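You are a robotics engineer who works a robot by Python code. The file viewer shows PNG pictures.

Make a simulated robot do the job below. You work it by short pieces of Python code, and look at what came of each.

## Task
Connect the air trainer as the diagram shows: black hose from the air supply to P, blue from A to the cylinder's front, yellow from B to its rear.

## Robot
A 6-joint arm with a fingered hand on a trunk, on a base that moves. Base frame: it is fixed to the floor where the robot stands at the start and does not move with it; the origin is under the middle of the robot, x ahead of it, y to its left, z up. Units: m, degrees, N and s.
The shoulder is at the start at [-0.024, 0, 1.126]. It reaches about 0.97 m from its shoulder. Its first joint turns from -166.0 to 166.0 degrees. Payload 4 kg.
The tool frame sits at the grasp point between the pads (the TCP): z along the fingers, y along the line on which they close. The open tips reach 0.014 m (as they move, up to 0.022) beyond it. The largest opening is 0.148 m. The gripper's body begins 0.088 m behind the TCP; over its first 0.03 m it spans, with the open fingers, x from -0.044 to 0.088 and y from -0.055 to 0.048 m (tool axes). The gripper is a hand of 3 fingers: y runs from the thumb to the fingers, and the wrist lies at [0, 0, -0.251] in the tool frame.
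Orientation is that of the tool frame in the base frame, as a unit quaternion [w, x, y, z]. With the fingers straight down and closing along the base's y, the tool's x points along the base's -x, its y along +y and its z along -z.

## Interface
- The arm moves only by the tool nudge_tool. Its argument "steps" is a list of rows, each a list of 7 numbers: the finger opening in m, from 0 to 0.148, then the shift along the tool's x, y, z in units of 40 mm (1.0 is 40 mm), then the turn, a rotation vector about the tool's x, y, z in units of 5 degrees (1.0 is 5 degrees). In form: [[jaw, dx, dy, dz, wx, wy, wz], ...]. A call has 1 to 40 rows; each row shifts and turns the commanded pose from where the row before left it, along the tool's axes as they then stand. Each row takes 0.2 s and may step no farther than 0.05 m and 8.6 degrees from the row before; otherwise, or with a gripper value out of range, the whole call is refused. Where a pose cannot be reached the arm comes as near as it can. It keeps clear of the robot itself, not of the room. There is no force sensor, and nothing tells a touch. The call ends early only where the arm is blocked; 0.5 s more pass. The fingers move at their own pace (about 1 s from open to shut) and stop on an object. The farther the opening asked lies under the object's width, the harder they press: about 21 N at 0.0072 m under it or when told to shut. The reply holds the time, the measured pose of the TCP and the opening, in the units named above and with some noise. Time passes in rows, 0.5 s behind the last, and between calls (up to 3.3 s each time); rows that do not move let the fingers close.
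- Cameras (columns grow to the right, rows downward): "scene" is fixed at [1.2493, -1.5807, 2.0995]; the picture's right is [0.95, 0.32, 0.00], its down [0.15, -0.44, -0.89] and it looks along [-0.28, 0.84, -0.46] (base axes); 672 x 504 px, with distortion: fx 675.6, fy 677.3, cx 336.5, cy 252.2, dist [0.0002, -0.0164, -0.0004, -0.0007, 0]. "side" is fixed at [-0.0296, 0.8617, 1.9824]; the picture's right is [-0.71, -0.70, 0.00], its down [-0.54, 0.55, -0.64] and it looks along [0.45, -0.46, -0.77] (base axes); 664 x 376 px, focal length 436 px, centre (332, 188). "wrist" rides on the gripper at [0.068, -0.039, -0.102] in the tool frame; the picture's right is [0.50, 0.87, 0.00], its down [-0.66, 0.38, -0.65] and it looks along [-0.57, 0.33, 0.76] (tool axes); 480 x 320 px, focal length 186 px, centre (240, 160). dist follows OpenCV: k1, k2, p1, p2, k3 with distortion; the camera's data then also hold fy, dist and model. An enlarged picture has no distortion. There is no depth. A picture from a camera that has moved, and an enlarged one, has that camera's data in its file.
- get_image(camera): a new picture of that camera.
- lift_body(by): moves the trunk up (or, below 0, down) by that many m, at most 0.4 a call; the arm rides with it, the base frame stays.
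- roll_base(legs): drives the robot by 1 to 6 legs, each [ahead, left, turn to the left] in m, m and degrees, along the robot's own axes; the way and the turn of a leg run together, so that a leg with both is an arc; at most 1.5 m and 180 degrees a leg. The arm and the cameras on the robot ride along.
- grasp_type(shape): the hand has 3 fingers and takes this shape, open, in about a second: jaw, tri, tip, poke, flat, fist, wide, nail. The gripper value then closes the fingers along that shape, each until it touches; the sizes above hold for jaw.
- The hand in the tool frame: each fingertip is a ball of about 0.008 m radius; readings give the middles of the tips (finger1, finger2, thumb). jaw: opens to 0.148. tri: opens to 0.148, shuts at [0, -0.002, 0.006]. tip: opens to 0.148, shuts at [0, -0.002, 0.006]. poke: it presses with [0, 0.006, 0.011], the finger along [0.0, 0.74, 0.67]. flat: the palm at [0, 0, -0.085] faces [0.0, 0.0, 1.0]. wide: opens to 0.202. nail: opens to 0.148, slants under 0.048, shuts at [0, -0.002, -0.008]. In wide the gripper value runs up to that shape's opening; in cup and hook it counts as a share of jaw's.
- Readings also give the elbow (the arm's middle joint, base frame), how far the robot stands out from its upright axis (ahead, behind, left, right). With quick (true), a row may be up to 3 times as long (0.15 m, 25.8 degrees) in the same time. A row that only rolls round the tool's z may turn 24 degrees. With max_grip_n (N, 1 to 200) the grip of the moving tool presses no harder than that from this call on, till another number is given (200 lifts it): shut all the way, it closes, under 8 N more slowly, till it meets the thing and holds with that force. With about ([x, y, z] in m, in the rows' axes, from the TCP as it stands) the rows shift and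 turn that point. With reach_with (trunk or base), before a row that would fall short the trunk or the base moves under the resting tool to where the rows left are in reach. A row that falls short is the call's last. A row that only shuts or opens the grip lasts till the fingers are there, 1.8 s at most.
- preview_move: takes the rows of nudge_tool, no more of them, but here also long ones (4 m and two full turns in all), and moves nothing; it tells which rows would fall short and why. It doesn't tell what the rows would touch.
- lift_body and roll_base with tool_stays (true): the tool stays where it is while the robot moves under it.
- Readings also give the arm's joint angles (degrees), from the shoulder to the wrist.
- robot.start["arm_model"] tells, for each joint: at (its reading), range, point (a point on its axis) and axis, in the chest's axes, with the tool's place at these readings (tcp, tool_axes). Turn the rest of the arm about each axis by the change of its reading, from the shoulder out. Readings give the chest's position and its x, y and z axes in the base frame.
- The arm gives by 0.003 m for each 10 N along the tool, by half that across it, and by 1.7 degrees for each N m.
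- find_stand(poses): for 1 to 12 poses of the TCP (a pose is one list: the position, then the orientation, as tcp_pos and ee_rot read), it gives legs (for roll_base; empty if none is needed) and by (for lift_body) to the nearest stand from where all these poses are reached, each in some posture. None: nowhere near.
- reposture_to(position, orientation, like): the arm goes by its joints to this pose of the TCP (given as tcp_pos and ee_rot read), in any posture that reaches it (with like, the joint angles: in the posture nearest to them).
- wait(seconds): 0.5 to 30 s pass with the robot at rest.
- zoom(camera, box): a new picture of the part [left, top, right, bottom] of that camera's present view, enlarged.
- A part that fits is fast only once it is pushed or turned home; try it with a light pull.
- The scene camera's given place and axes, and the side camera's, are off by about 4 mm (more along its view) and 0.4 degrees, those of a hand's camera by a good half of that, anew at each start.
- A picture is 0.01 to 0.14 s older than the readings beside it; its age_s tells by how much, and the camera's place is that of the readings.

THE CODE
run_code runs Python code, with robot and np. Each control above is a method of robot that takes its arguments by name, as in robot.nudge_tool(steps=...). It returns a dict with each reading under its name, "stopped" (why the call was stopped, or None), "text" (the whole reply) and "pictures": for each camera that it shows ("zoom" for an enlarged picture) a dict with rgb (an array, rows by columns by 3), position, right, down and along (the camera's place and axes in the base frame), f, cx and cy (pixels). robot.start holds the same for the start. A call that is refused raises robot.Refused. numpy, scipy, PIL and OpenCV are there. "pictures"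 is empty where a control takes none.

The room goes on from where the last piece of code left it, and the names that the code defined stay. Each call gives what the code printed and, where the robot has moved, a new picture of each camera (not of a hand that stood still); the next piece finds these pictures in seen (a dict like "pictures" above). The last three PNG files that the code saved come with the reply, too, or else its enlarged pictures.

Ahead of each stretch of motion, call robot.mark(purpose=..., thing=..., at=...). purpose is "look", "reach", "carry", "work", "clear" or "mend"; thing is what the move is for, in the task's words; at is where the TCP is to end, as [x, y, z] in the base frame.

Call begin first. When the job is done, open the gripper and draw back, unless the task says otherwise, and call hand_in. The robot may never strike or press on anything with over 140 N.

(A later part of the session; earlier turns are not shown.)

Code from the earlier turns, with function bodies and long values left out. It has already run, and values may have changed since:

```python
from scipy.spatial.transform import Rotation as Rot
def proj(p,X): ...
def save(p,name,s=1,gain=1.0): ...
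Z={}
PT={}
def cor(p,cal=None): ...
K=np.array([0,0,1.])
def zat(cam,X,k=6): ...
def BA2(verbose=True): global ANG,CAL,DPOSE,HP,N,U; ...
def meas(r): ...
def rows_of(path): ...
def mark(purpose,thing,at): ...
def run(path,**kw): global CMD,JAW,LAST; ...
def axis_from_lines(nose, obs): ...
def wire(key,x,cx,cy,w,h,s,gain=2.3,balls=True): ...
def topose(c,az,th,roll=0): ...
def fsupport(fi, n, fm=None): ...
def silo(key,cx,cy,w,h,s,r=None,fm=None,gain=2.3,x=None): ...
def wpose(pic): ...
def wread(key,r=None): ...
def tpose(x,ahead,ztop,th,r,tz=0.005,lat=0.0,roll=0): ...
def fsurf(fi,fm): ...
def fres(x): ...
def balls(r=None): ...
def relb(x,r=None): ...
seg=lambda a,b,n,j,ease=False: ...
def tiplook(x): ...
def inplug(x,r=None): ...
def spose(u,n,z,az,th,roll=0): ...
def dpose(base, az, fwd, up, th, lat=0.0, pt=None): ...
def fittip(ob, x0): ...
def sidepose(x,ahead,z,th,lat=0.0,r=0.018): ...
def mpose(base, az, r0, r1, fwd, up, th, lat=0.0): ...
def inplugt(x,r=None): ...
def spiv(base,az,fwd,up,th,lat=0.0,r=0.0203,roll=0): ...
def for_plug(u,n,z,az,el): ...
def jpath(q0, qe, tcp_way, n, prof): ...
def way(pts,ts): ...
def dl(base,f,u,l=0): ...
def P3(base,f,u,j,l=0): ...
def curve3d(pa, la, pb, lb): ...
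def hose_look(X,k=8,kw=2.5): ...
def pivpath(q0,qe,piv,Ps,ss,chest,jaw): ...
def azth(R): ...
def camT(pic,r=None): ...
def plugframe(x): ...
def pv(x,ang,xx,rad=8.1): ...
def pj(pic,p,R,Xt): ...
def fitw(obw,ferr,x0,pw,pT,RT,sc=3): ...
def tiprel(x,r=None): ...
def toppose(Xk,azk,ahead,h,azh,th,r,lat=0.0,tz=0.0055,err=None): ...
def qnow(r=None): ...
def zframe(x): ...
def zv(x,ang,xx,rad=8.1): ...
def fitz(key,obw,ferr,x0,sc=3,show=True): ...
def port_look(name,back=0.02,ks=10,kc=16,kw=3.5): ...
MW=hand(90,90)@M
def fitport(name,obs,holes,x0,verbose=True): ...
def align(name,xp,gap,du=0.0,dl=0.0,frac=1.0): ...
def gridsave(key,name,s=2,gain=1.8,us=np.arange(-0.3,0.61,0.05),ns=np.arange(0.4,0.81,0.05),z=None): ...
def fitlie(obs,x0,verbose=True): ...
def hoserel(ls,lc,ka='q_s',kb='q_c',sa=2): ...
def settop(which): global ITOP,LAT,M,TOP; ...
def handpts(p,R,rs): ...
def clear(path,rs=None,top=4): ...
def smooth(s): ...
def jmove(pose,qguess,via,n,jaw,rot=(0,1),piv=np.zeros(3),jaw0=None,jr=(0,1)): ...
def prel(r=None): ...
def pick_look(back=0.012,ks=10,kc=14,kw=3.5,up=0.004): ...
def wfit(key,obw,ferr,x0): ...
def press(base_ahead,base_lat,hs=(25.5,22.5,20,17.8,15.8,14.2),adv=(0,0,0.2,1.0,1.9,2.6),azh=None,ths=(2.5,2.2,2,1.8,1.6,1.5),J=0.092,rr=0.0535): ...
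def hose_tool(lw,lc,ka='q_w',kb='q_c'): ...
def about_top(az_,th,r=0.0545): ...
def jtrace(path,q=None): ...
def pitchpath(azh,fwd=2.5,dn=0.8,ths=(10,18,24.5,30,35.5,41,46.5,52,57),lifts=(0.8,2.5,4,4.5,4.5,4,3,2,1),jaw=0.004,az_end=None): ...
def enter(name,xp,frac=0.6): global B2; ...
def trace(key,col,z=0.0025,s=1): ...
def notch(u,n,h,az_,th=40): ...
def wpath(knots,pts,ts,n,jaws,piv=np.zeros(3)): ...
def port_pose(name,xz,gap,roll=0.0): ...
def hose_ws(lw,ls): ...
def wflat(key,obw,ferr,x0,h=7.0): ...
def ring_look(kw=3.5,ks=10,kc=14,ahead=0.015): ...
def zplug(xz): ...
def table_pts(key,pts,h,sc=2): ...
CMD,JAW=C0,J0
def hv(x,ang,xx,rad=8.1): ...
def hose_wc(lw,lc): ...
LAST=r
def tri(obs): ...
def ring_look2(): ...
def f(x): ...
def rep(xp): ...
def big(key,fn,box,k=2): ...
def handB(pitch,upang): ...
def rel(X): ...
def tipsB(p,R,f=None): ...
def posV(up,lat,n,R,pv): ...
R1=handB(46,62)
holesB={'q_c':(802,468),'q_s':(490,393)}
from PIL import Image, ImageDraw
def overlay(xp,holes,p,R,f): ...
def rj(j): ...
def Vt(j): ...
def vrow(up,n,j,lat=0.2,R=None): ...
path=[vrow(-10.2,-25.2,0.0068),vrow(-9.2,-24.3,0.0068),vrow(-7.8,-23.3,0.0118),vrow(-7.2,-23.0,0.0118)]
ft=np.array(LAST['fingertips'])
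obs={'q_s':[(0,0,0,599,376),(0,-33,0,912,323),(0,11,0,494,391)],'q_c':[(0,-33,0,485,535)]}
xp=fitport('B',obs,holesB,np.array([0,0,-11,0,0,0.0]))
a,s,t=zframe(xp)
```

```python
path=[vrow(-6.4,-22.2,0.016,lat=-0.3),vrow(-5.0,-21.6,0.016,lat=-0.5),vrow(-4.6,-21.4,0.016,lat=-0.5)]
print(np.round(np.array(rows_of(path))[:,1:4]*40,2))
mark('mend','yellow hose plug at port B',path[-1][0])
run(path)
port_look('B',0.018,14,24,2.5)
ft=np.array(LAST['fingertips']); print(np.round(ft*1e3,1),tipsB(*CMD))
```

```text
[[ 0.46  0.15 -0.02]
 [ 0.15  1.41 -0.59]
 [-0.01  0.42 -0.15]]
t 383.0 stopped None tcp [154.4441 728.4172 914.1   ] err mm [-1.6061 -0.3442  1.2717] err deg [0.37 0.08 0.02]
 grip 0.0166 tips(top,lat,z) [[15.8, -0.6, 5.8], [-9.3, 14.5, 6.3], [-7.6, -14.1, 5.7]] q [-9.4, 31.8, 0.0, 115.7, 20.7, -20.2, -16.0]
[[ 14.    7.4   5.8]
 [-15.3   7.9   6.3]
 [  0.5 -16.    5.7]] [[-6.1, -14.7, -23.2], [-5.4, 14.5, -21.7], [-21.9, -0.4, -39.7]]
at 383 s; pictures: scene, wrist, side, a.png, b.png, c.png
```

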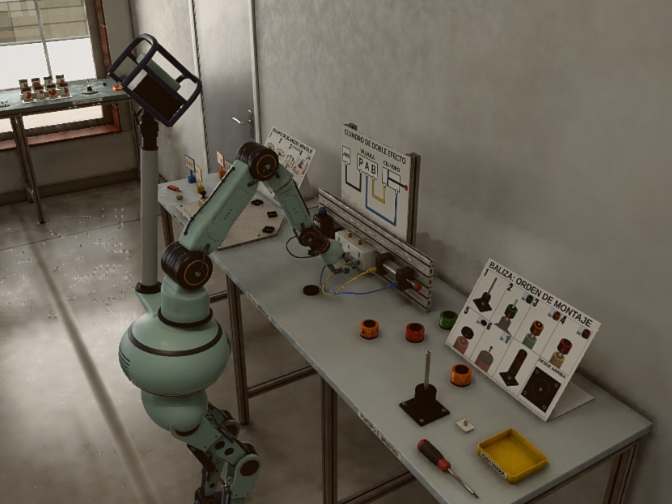

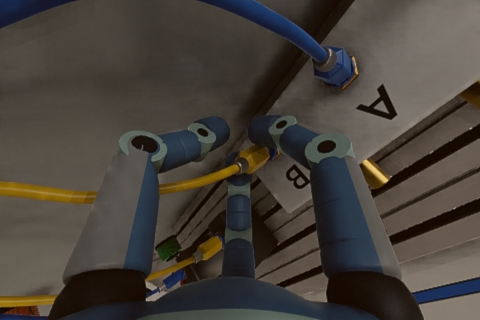

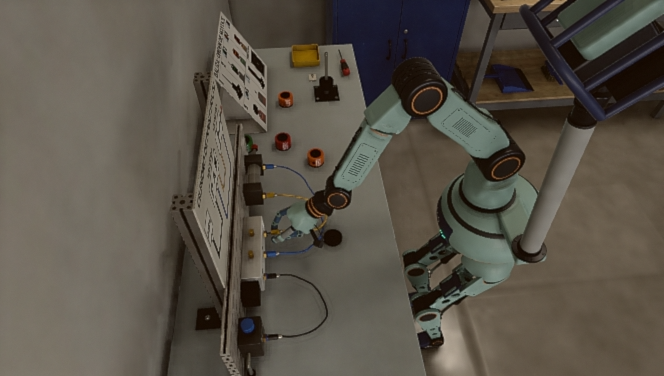

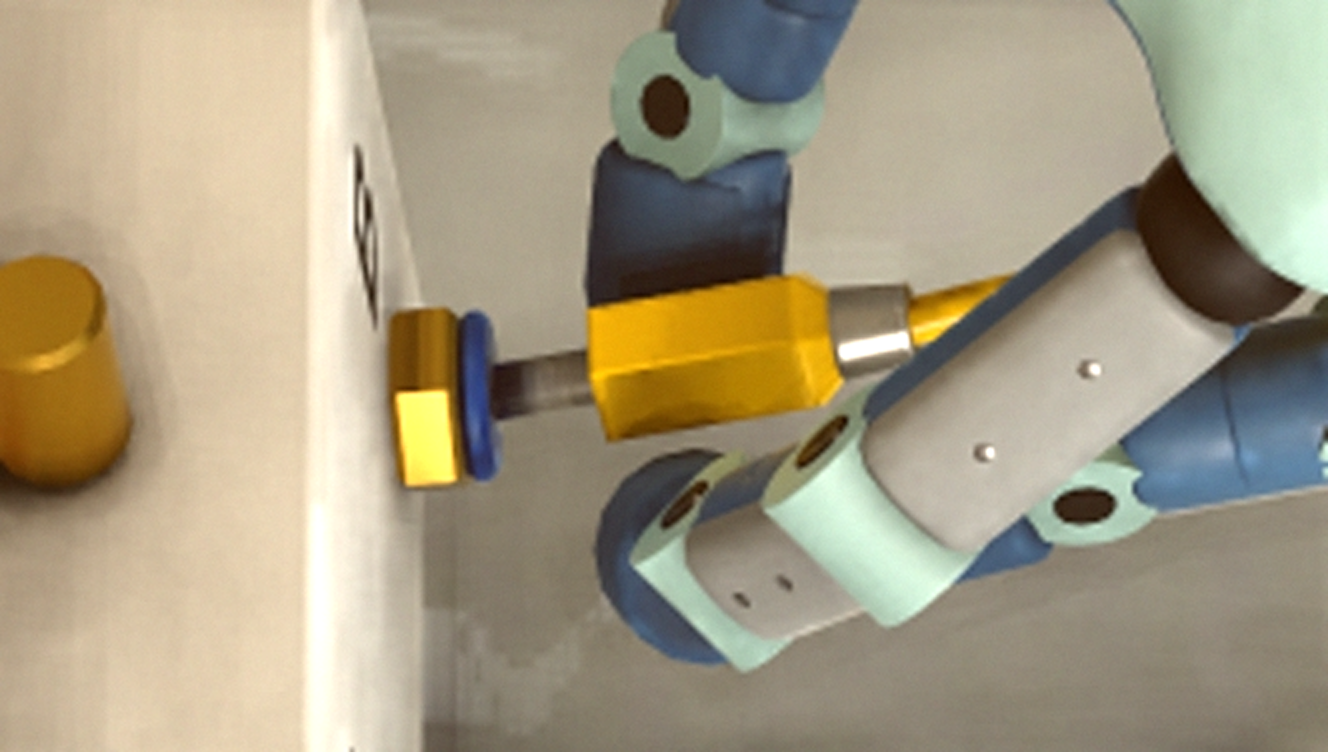

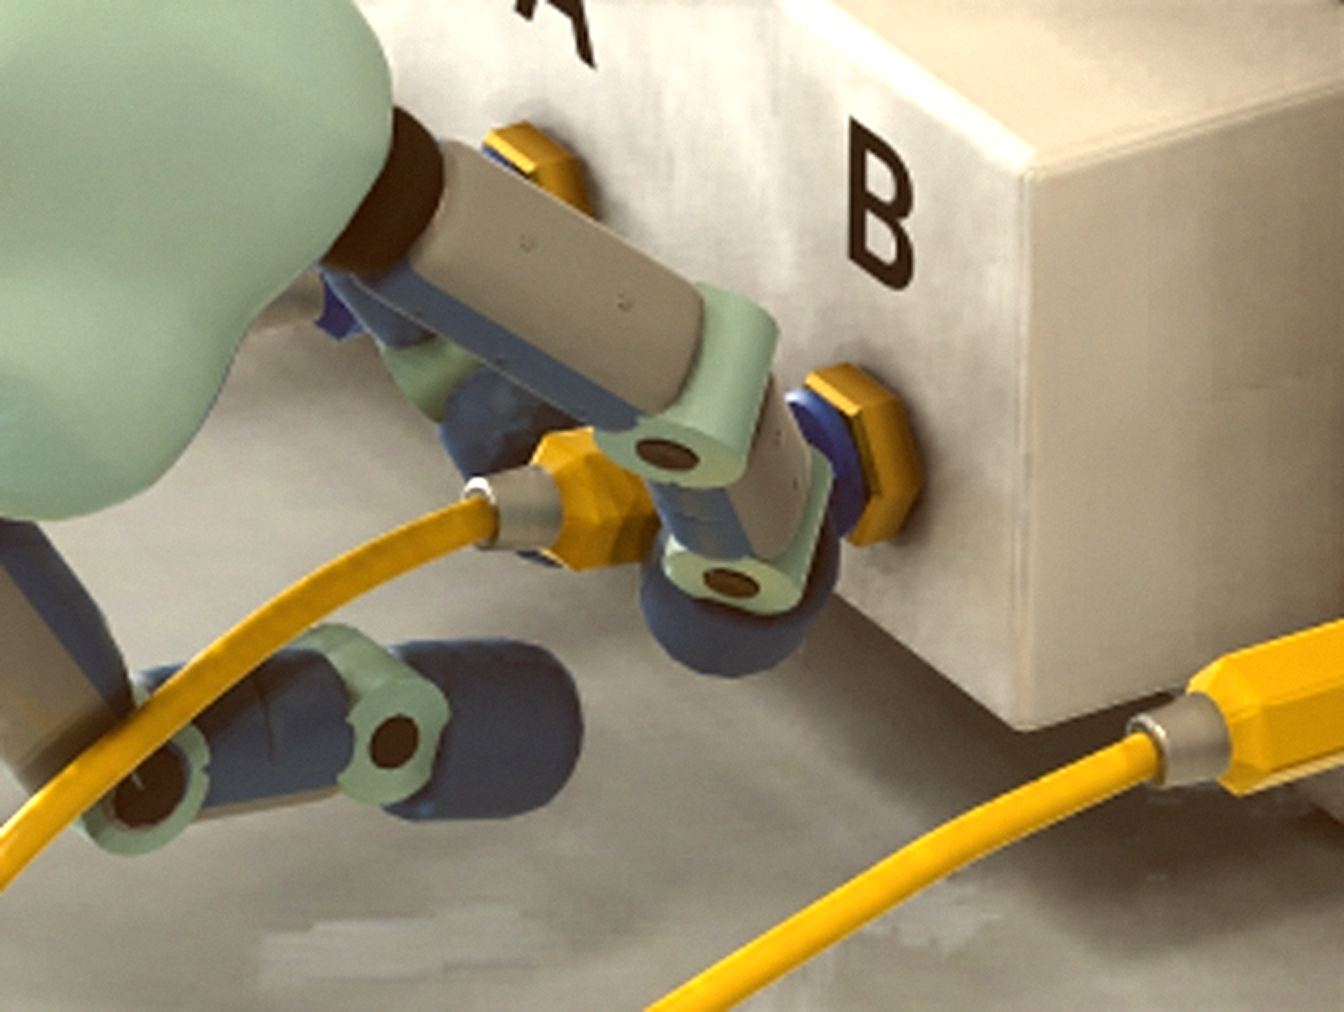

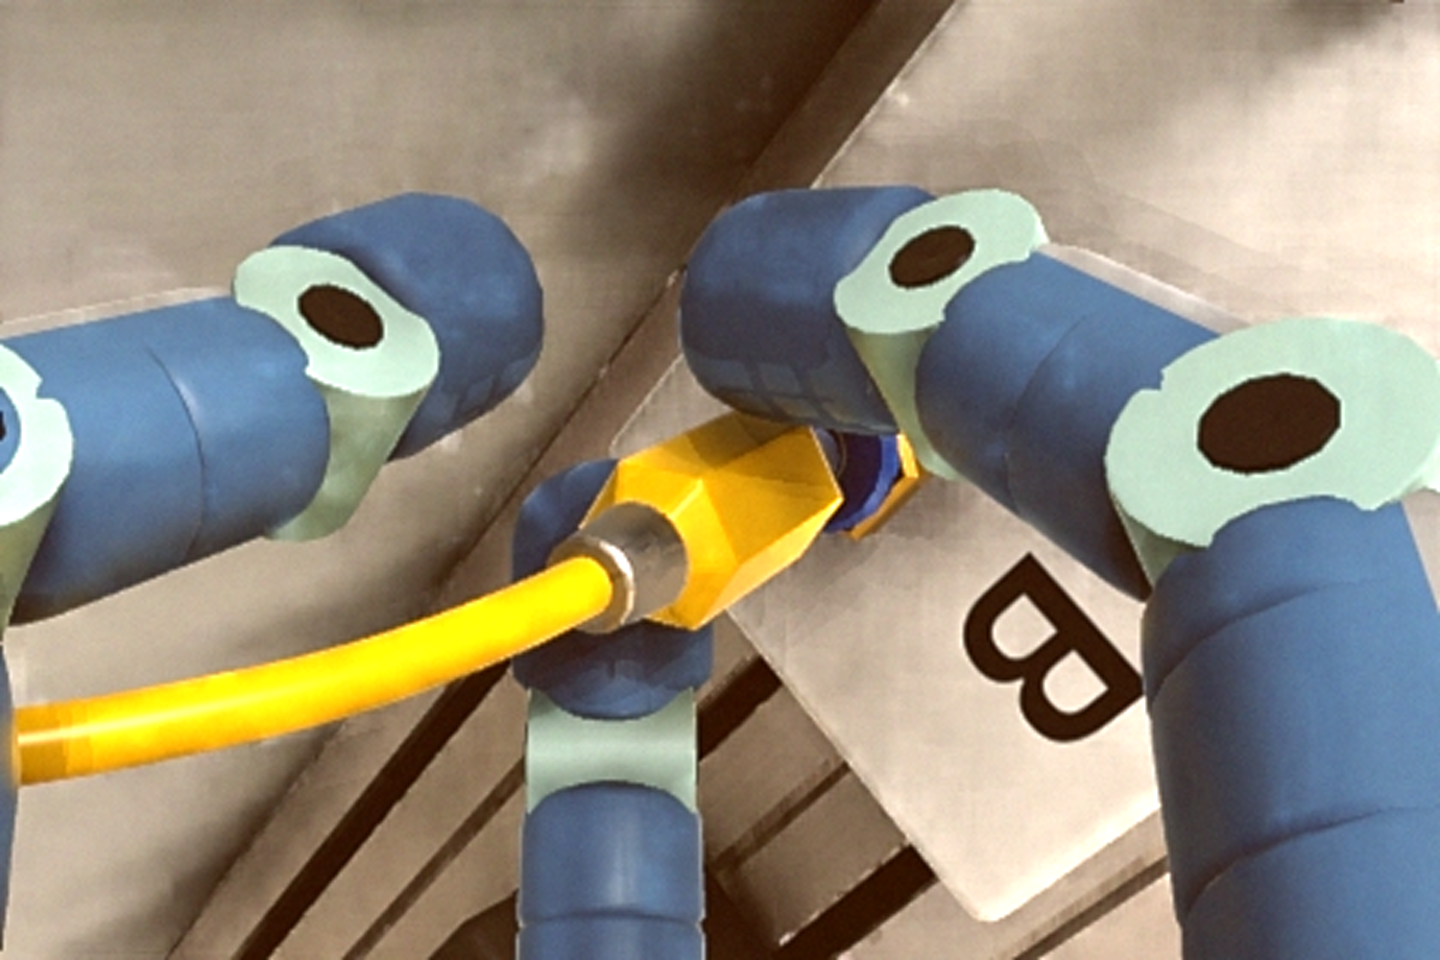

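```python
obs={'q_s':[(0,0,0,597,374),(0,-33,0,909,320),(0,11,0,494,390)],'q_c':[(0,-33,0,481,514)]}
xp=fitport('B',obs,holesB,np.array([0,0,-11,0,0,0.0]))
a,s,t=zframe(xp)
for xx in (11,0,-12,-22,-33): print(xx,np.round(xp[:3]+a*xx,1))
overlay(xp,holesB,*CMD,ft)
r=robot.get_image(camera='wrist'); print(r.keys())
```

```text
offsets px {'q_s': array([-1.3,  3.2]), 'q_c': array([-1.3,  0.8])} rms 1.05
hex front (up,lat,n) [  2.9  -0.5 -11.5] tilt up/lat [-6.6 -1.9] roll 0.0 nose [ 1.2 -1.   3.4]
11 [ 1.7 -0.9 -0.6]
0 [  2.9  -0.5 -11.5]
-12 [  4.3  -0.1 -23.4]
-22 [  5.5   0.2 -33.4]
-33 [  6.7   0.6 -44.3]
dict_keys(['stopped', 'text', 'taken', 'pictures'])
at 383 s; pictures: oa.png, ob.png, oc.png
```

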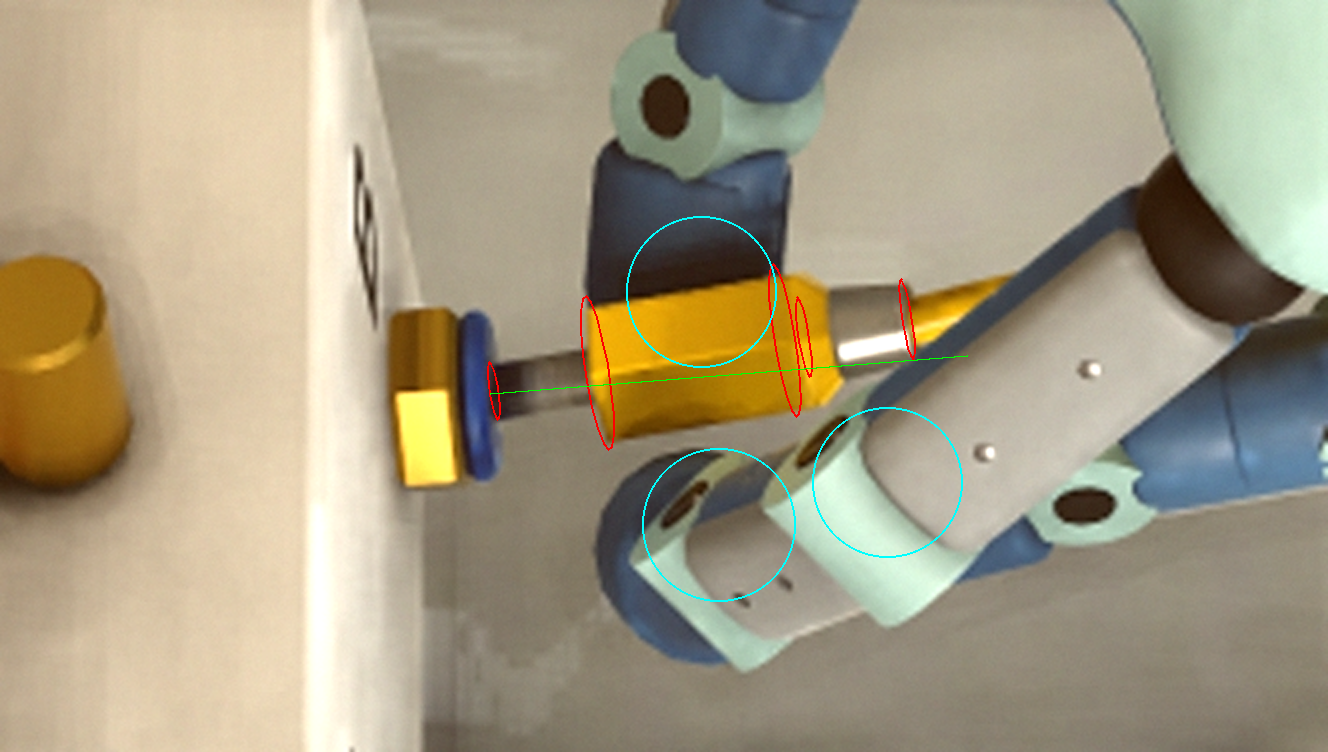

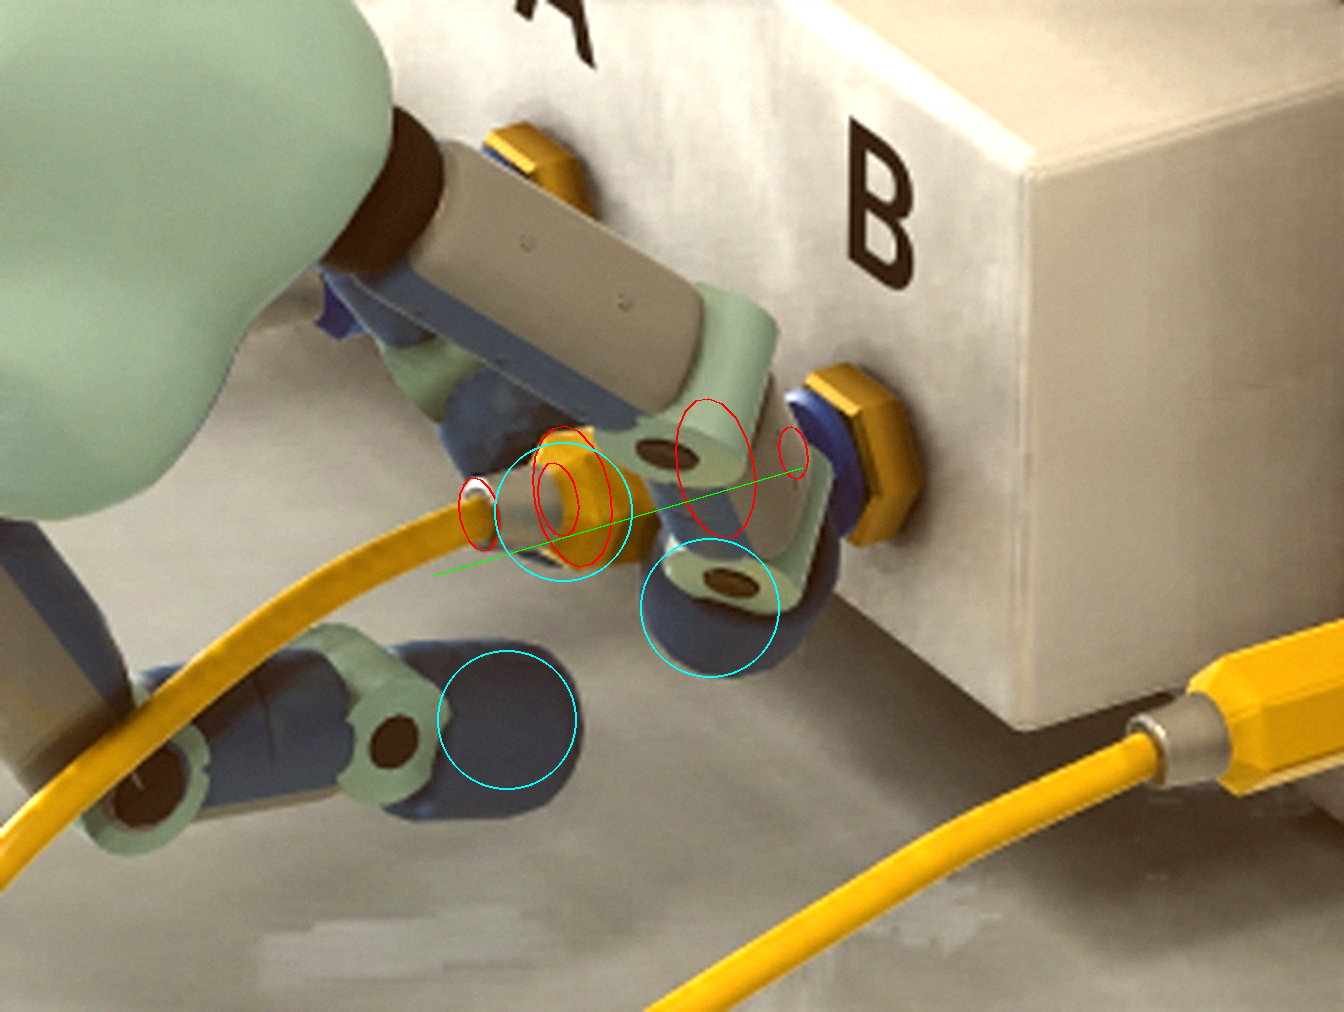

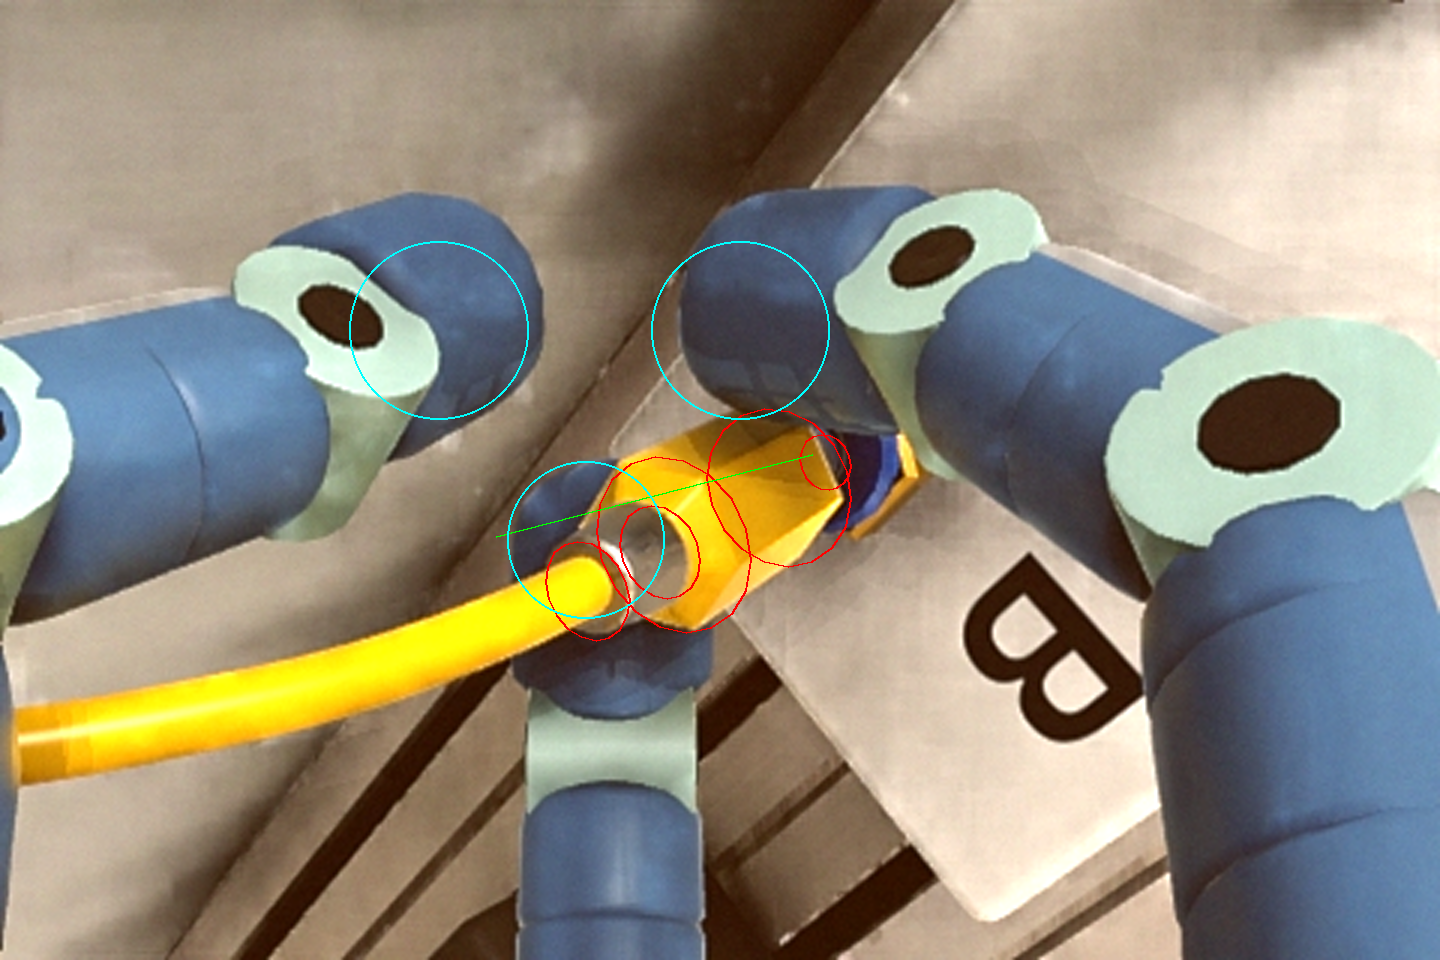

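```python
X=PT['B']-N*0.07-K*0.01
Z['h_c']=zat('scene',X,12); Z['h_s']=zat('side',X,6); Z['h_w']=robot.get_image(camera='wrist')['pictures']['wrist']
save(Z['h_s'],'a.png',2,2.0); save(Z['h_c'],'b.png',2,2.2); save(Z['h_w'],'c.png',3,2.6)
```

```text
at 383 s; pictures: a.png, b.png, c.png
```

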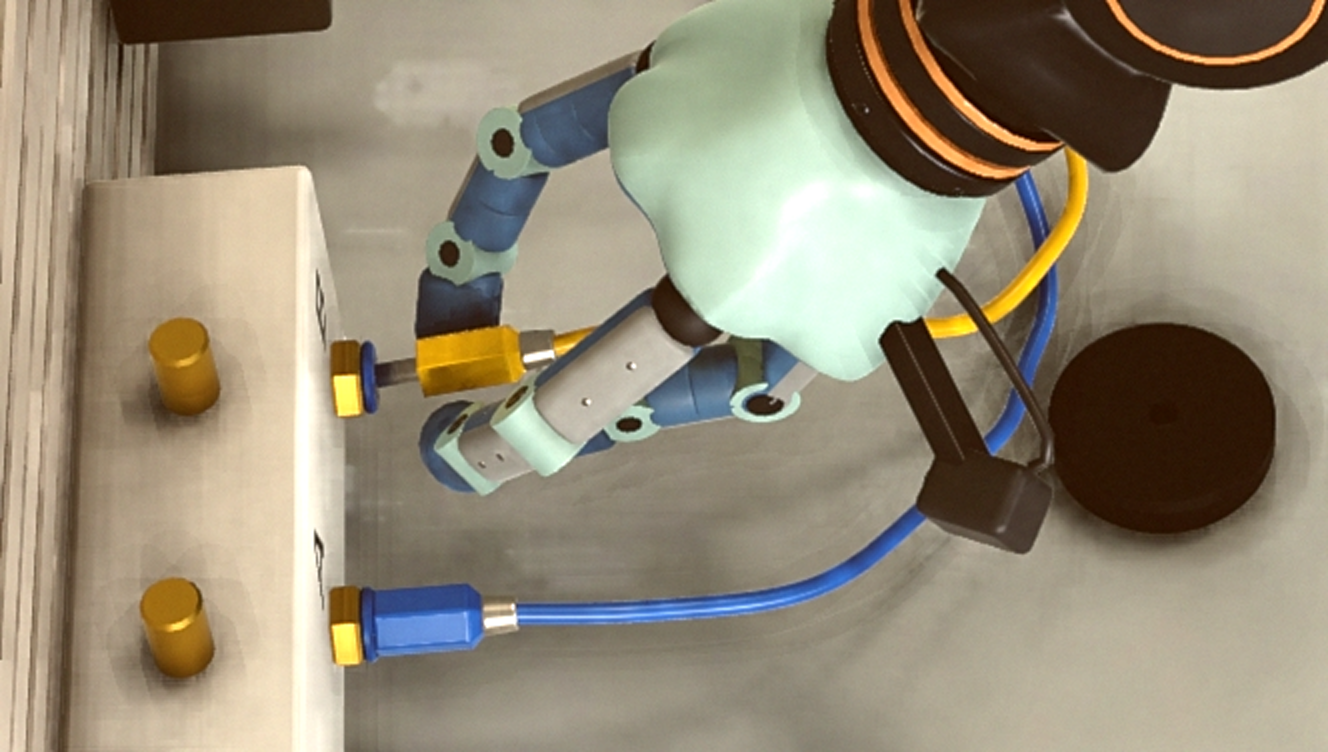

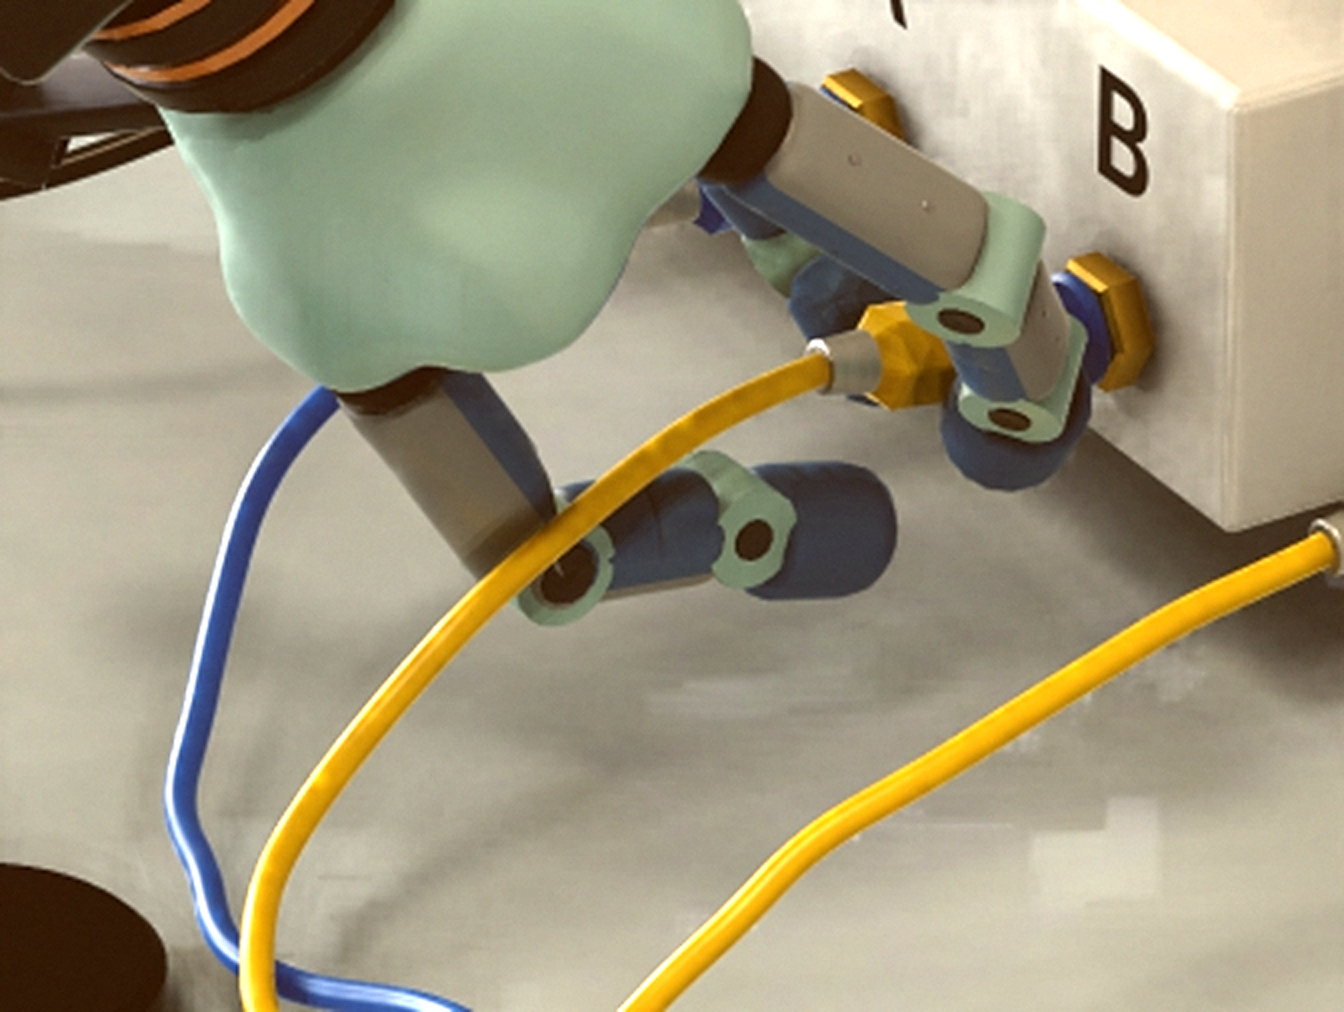

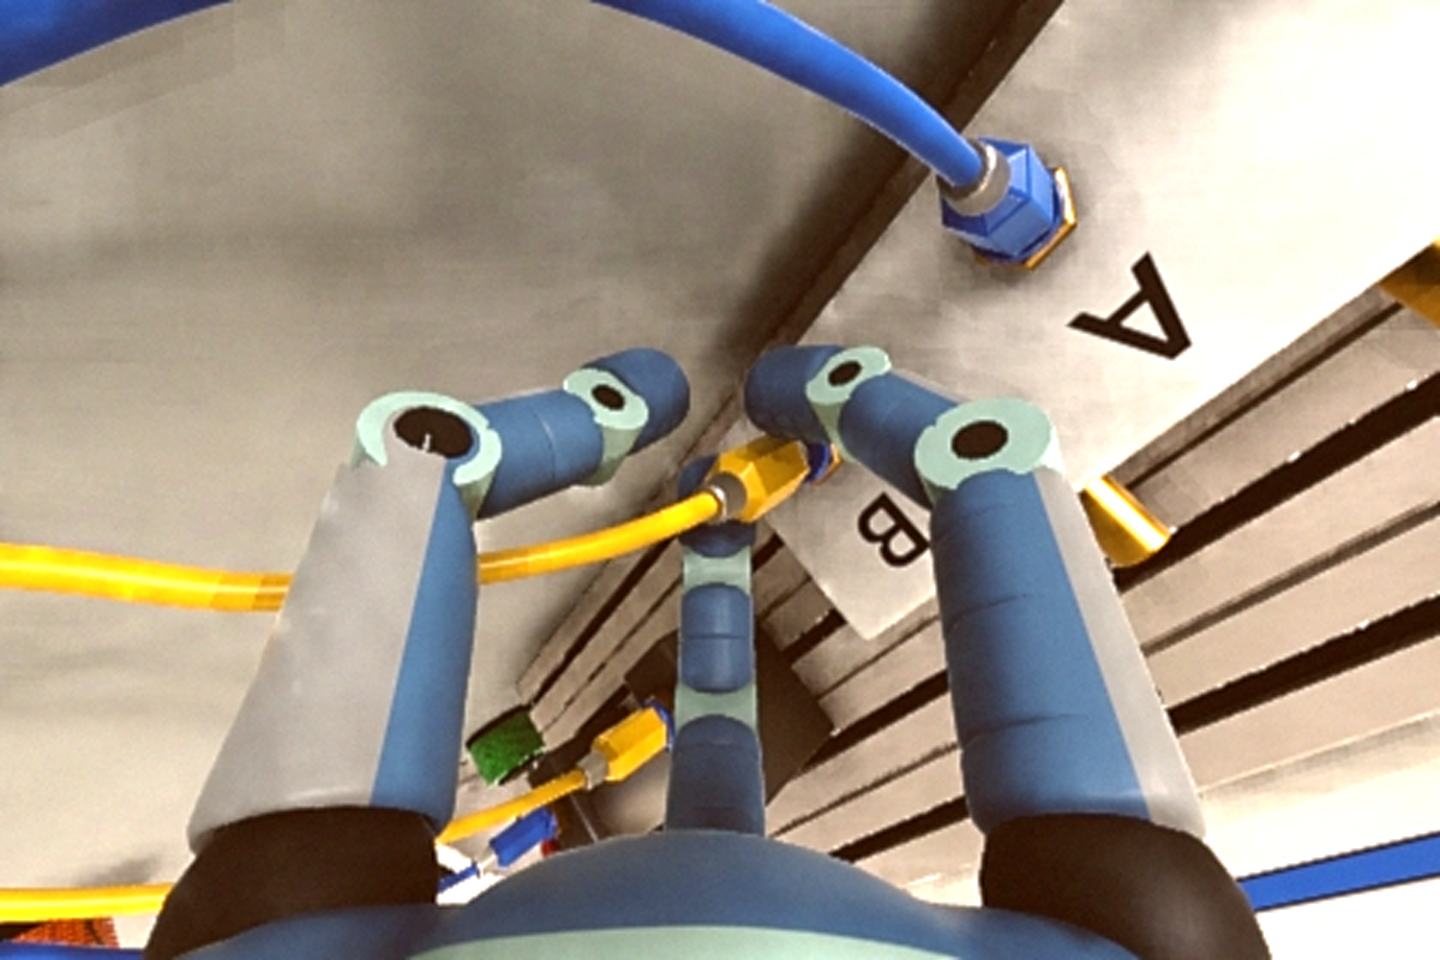

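```python
def relpt(up,lat,n): return PT['B']+MW@(np.array([up,lat,n])*1e-3)
def turned(pose,vec,about):
    Rd=Rot.from_rotvec(np.radians(1)*np.array(vec)).as_matrix(); return (about+Rd@(pose[0]-about),Rd@pose[1])
F2=CMD[0]+CMD[1]@ft[1]
def stepY(s):
    P_=turned(CMD,-7*s*K,F2); P_=turned(P_,-6*s*N,relpt(3,1.5,-22)); return (P_[0]+N*0.0008*s-K*0.0008*s,P_[1],0.016)
path=[stepY(s) for s in (0.15,0.5,0.85,1.0)]
print(tipsB(*path[-1][:2]))
kn=np.array([0,-0.052,-0.032]); print('knuckle',rel(CMD[0]+CMD[1]@kn),rel(path[-1][0]+path[-1][1]@kn))
clear(path); jtrace(path)
```

```text
[[-8.5, -13.7, -18.8], [-4.7, 15.3, -20.9], [-23.0, 0.1, -37.0]]
knuckle [-19.8   1.3 -91.8] [-21.3  -4.7 -88.9]
clear mm: [('cB', 10, 3, 'fing'), ('bluA', 14, 3, 'fing'), ('valve', 20, 3, 'fing'), ('cA', 24, 3, 'fing')]
end q [-14.   33.6   0.  113.4  51.2 -25.5 -40.7] max step [ 1.7  0.7  0.   0.9 11.9  2.3  9.8]
at 383 s; pictures: none, as the robot has not moved
```

```python
path=[stepY(s) for s in (0.1,0.35,0.65,0.9,1.0)]
mark('mend','yellow hose plug at port B',path[-1][0])
run(path)
port_look('B',0.018,14,24,2.5)
ft=np.array(LAST['fingertips']); print(np.round(ft*1e3,1),tipsB(*CMD),tipsB(*meas(LAST)))
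```

```text
t 384.4 stopped None tcp [156.6212 732.0532 912.3   ] err mm [0.7026 0.584  0.5468] err deg [-0.1  -0.2   0.05]
 grip 0.0161 tips(top,lat,z) [[15.8, -0.6, 5.8], [-7.6, 12.9, 6.7], [-7.6, -14.1, 5.7]] q [-14.1, 33.6, 0.0, 113.1, 51.9, -25.5, -41.5]
[[ 14.    7.4   5.8]
 [-13.    7.4   6.7]
 [  0.5 -16.    5.7]] [[-8.5, -13.7, -18.8], [-5.7, 13.1, -20.8], [-23.0, 0.1, -37.0]] [[-8.0, -13.0, -18.2], [-5.1, 13.8, -20.2], [-22.4, 0.9, -36.4]]
at 384 s; pictures: scene, wrist, side, a.png, b.png, c.png
```

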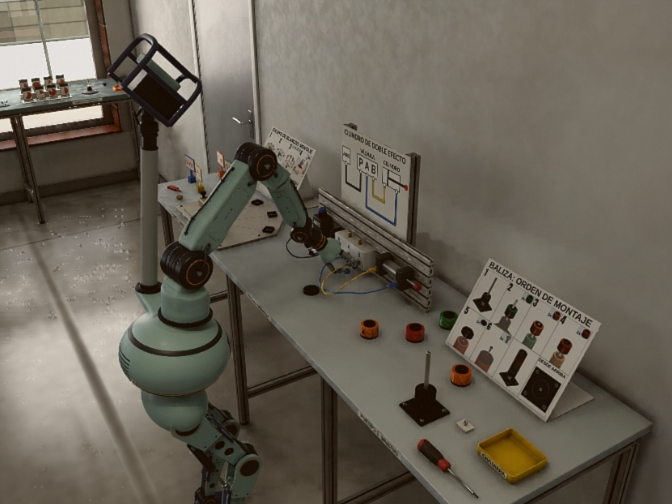

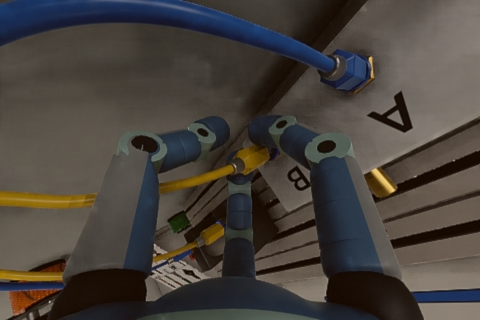

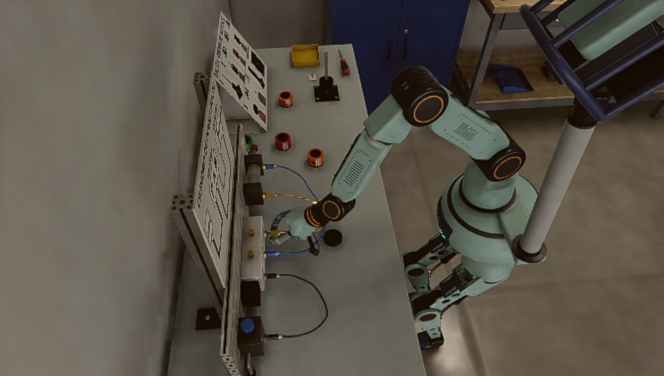

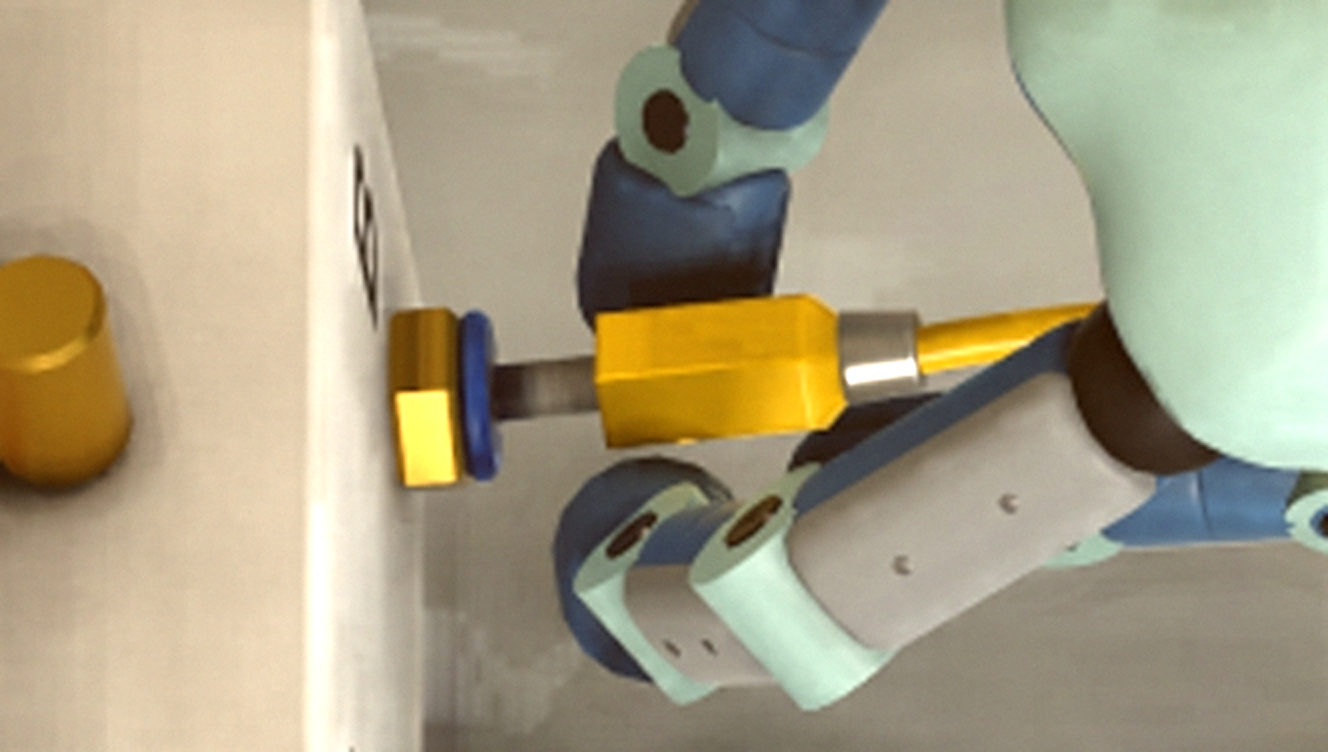

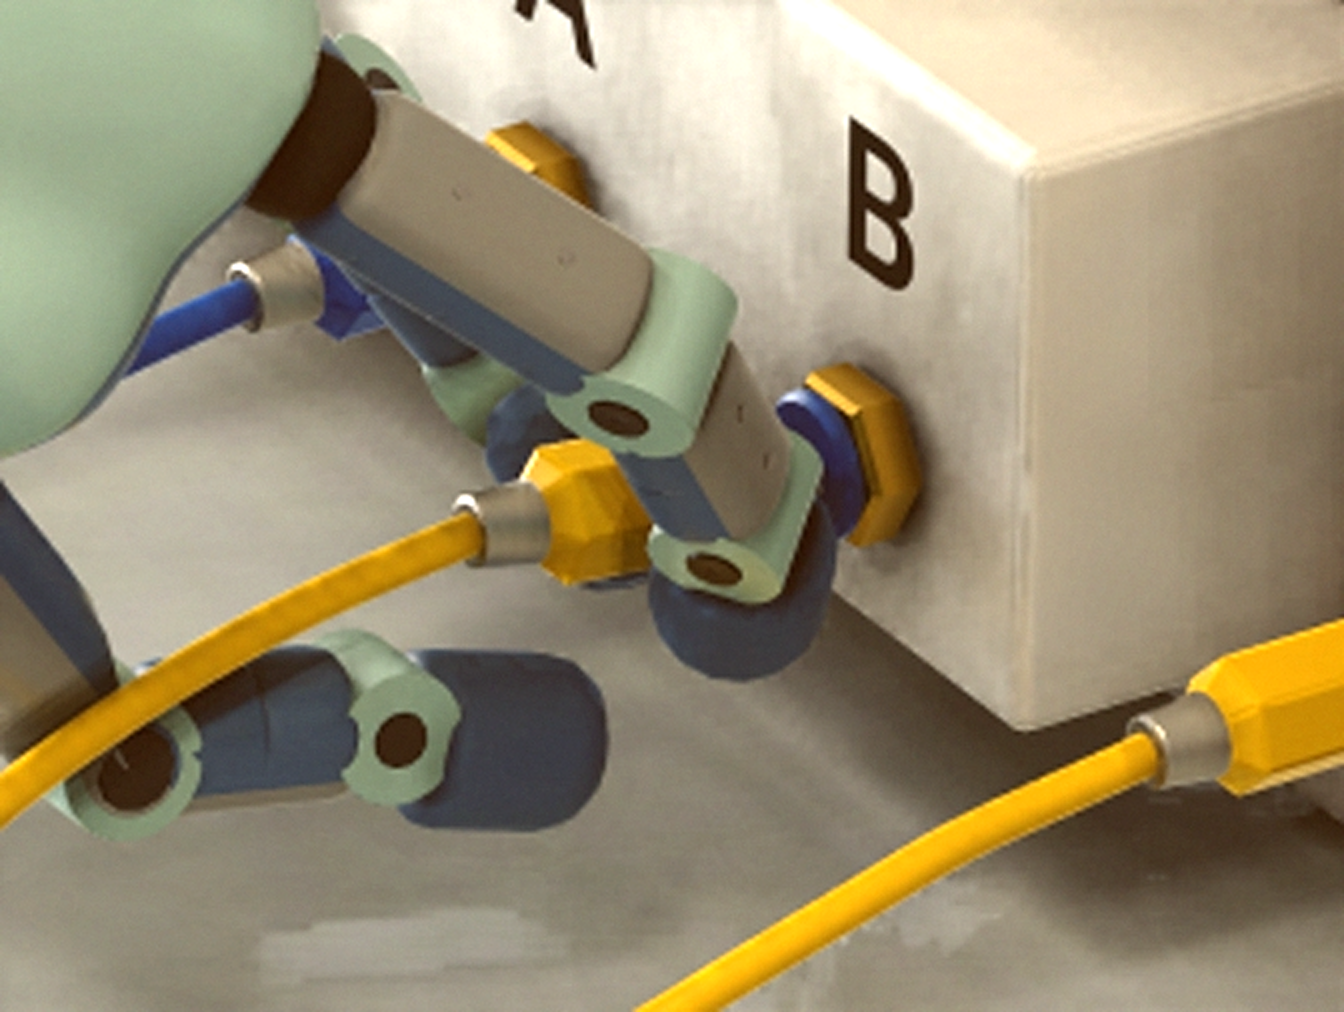

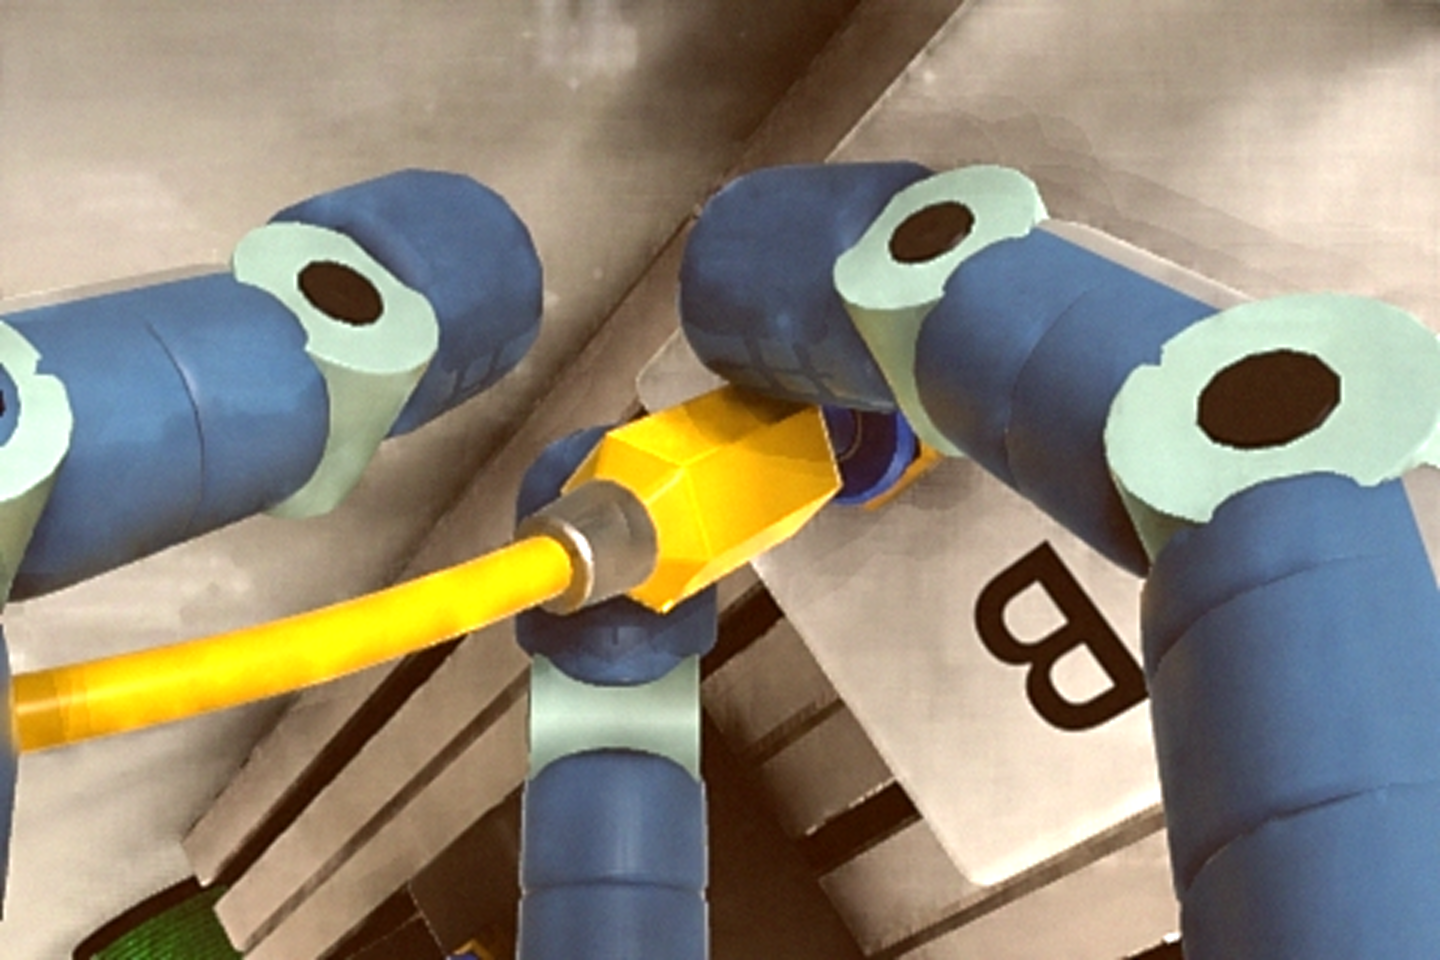

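```python
obs={'q_s':[(0,0,0,602,381),(0,-33,0,918,350),(0,11,0,495,391)],'q_c':[(0,-33,0,467,531)]}
xp=fitport('B',obs,holesB,np.array([0,0,-11,0,0,0.0]))
a,s,t=zframe(xp)
for xx in (11,0,-9,-22,-33): print(xx,np.round(xp[:3]+a*xx,1))
overlay(xp,holesB,*meas(LAST),ft)
```

```text
offsets px {'q_s': array([-1.3,  3.2]), 'q_c': array([-1.3,  0.8])} rms 0.95
hex front (up,lat,n) [  3.7  -2.1 -12. ] tilt up/lat [-0.3 -1.3] roll 0.0 nose [ 3.6 -2.4  3. ]
11 [ 3.6 -2.3 -1. ]
0 [  3.7  -2.1 -12. ]
-9 [  3.7  -1.8 -21. ]
-22 [  3.8  -1.6 -34. ]
-33 [  3.8  -1.3 -45. ]
at 384 s; pictures: oa.png, ob.png, oc.png
```

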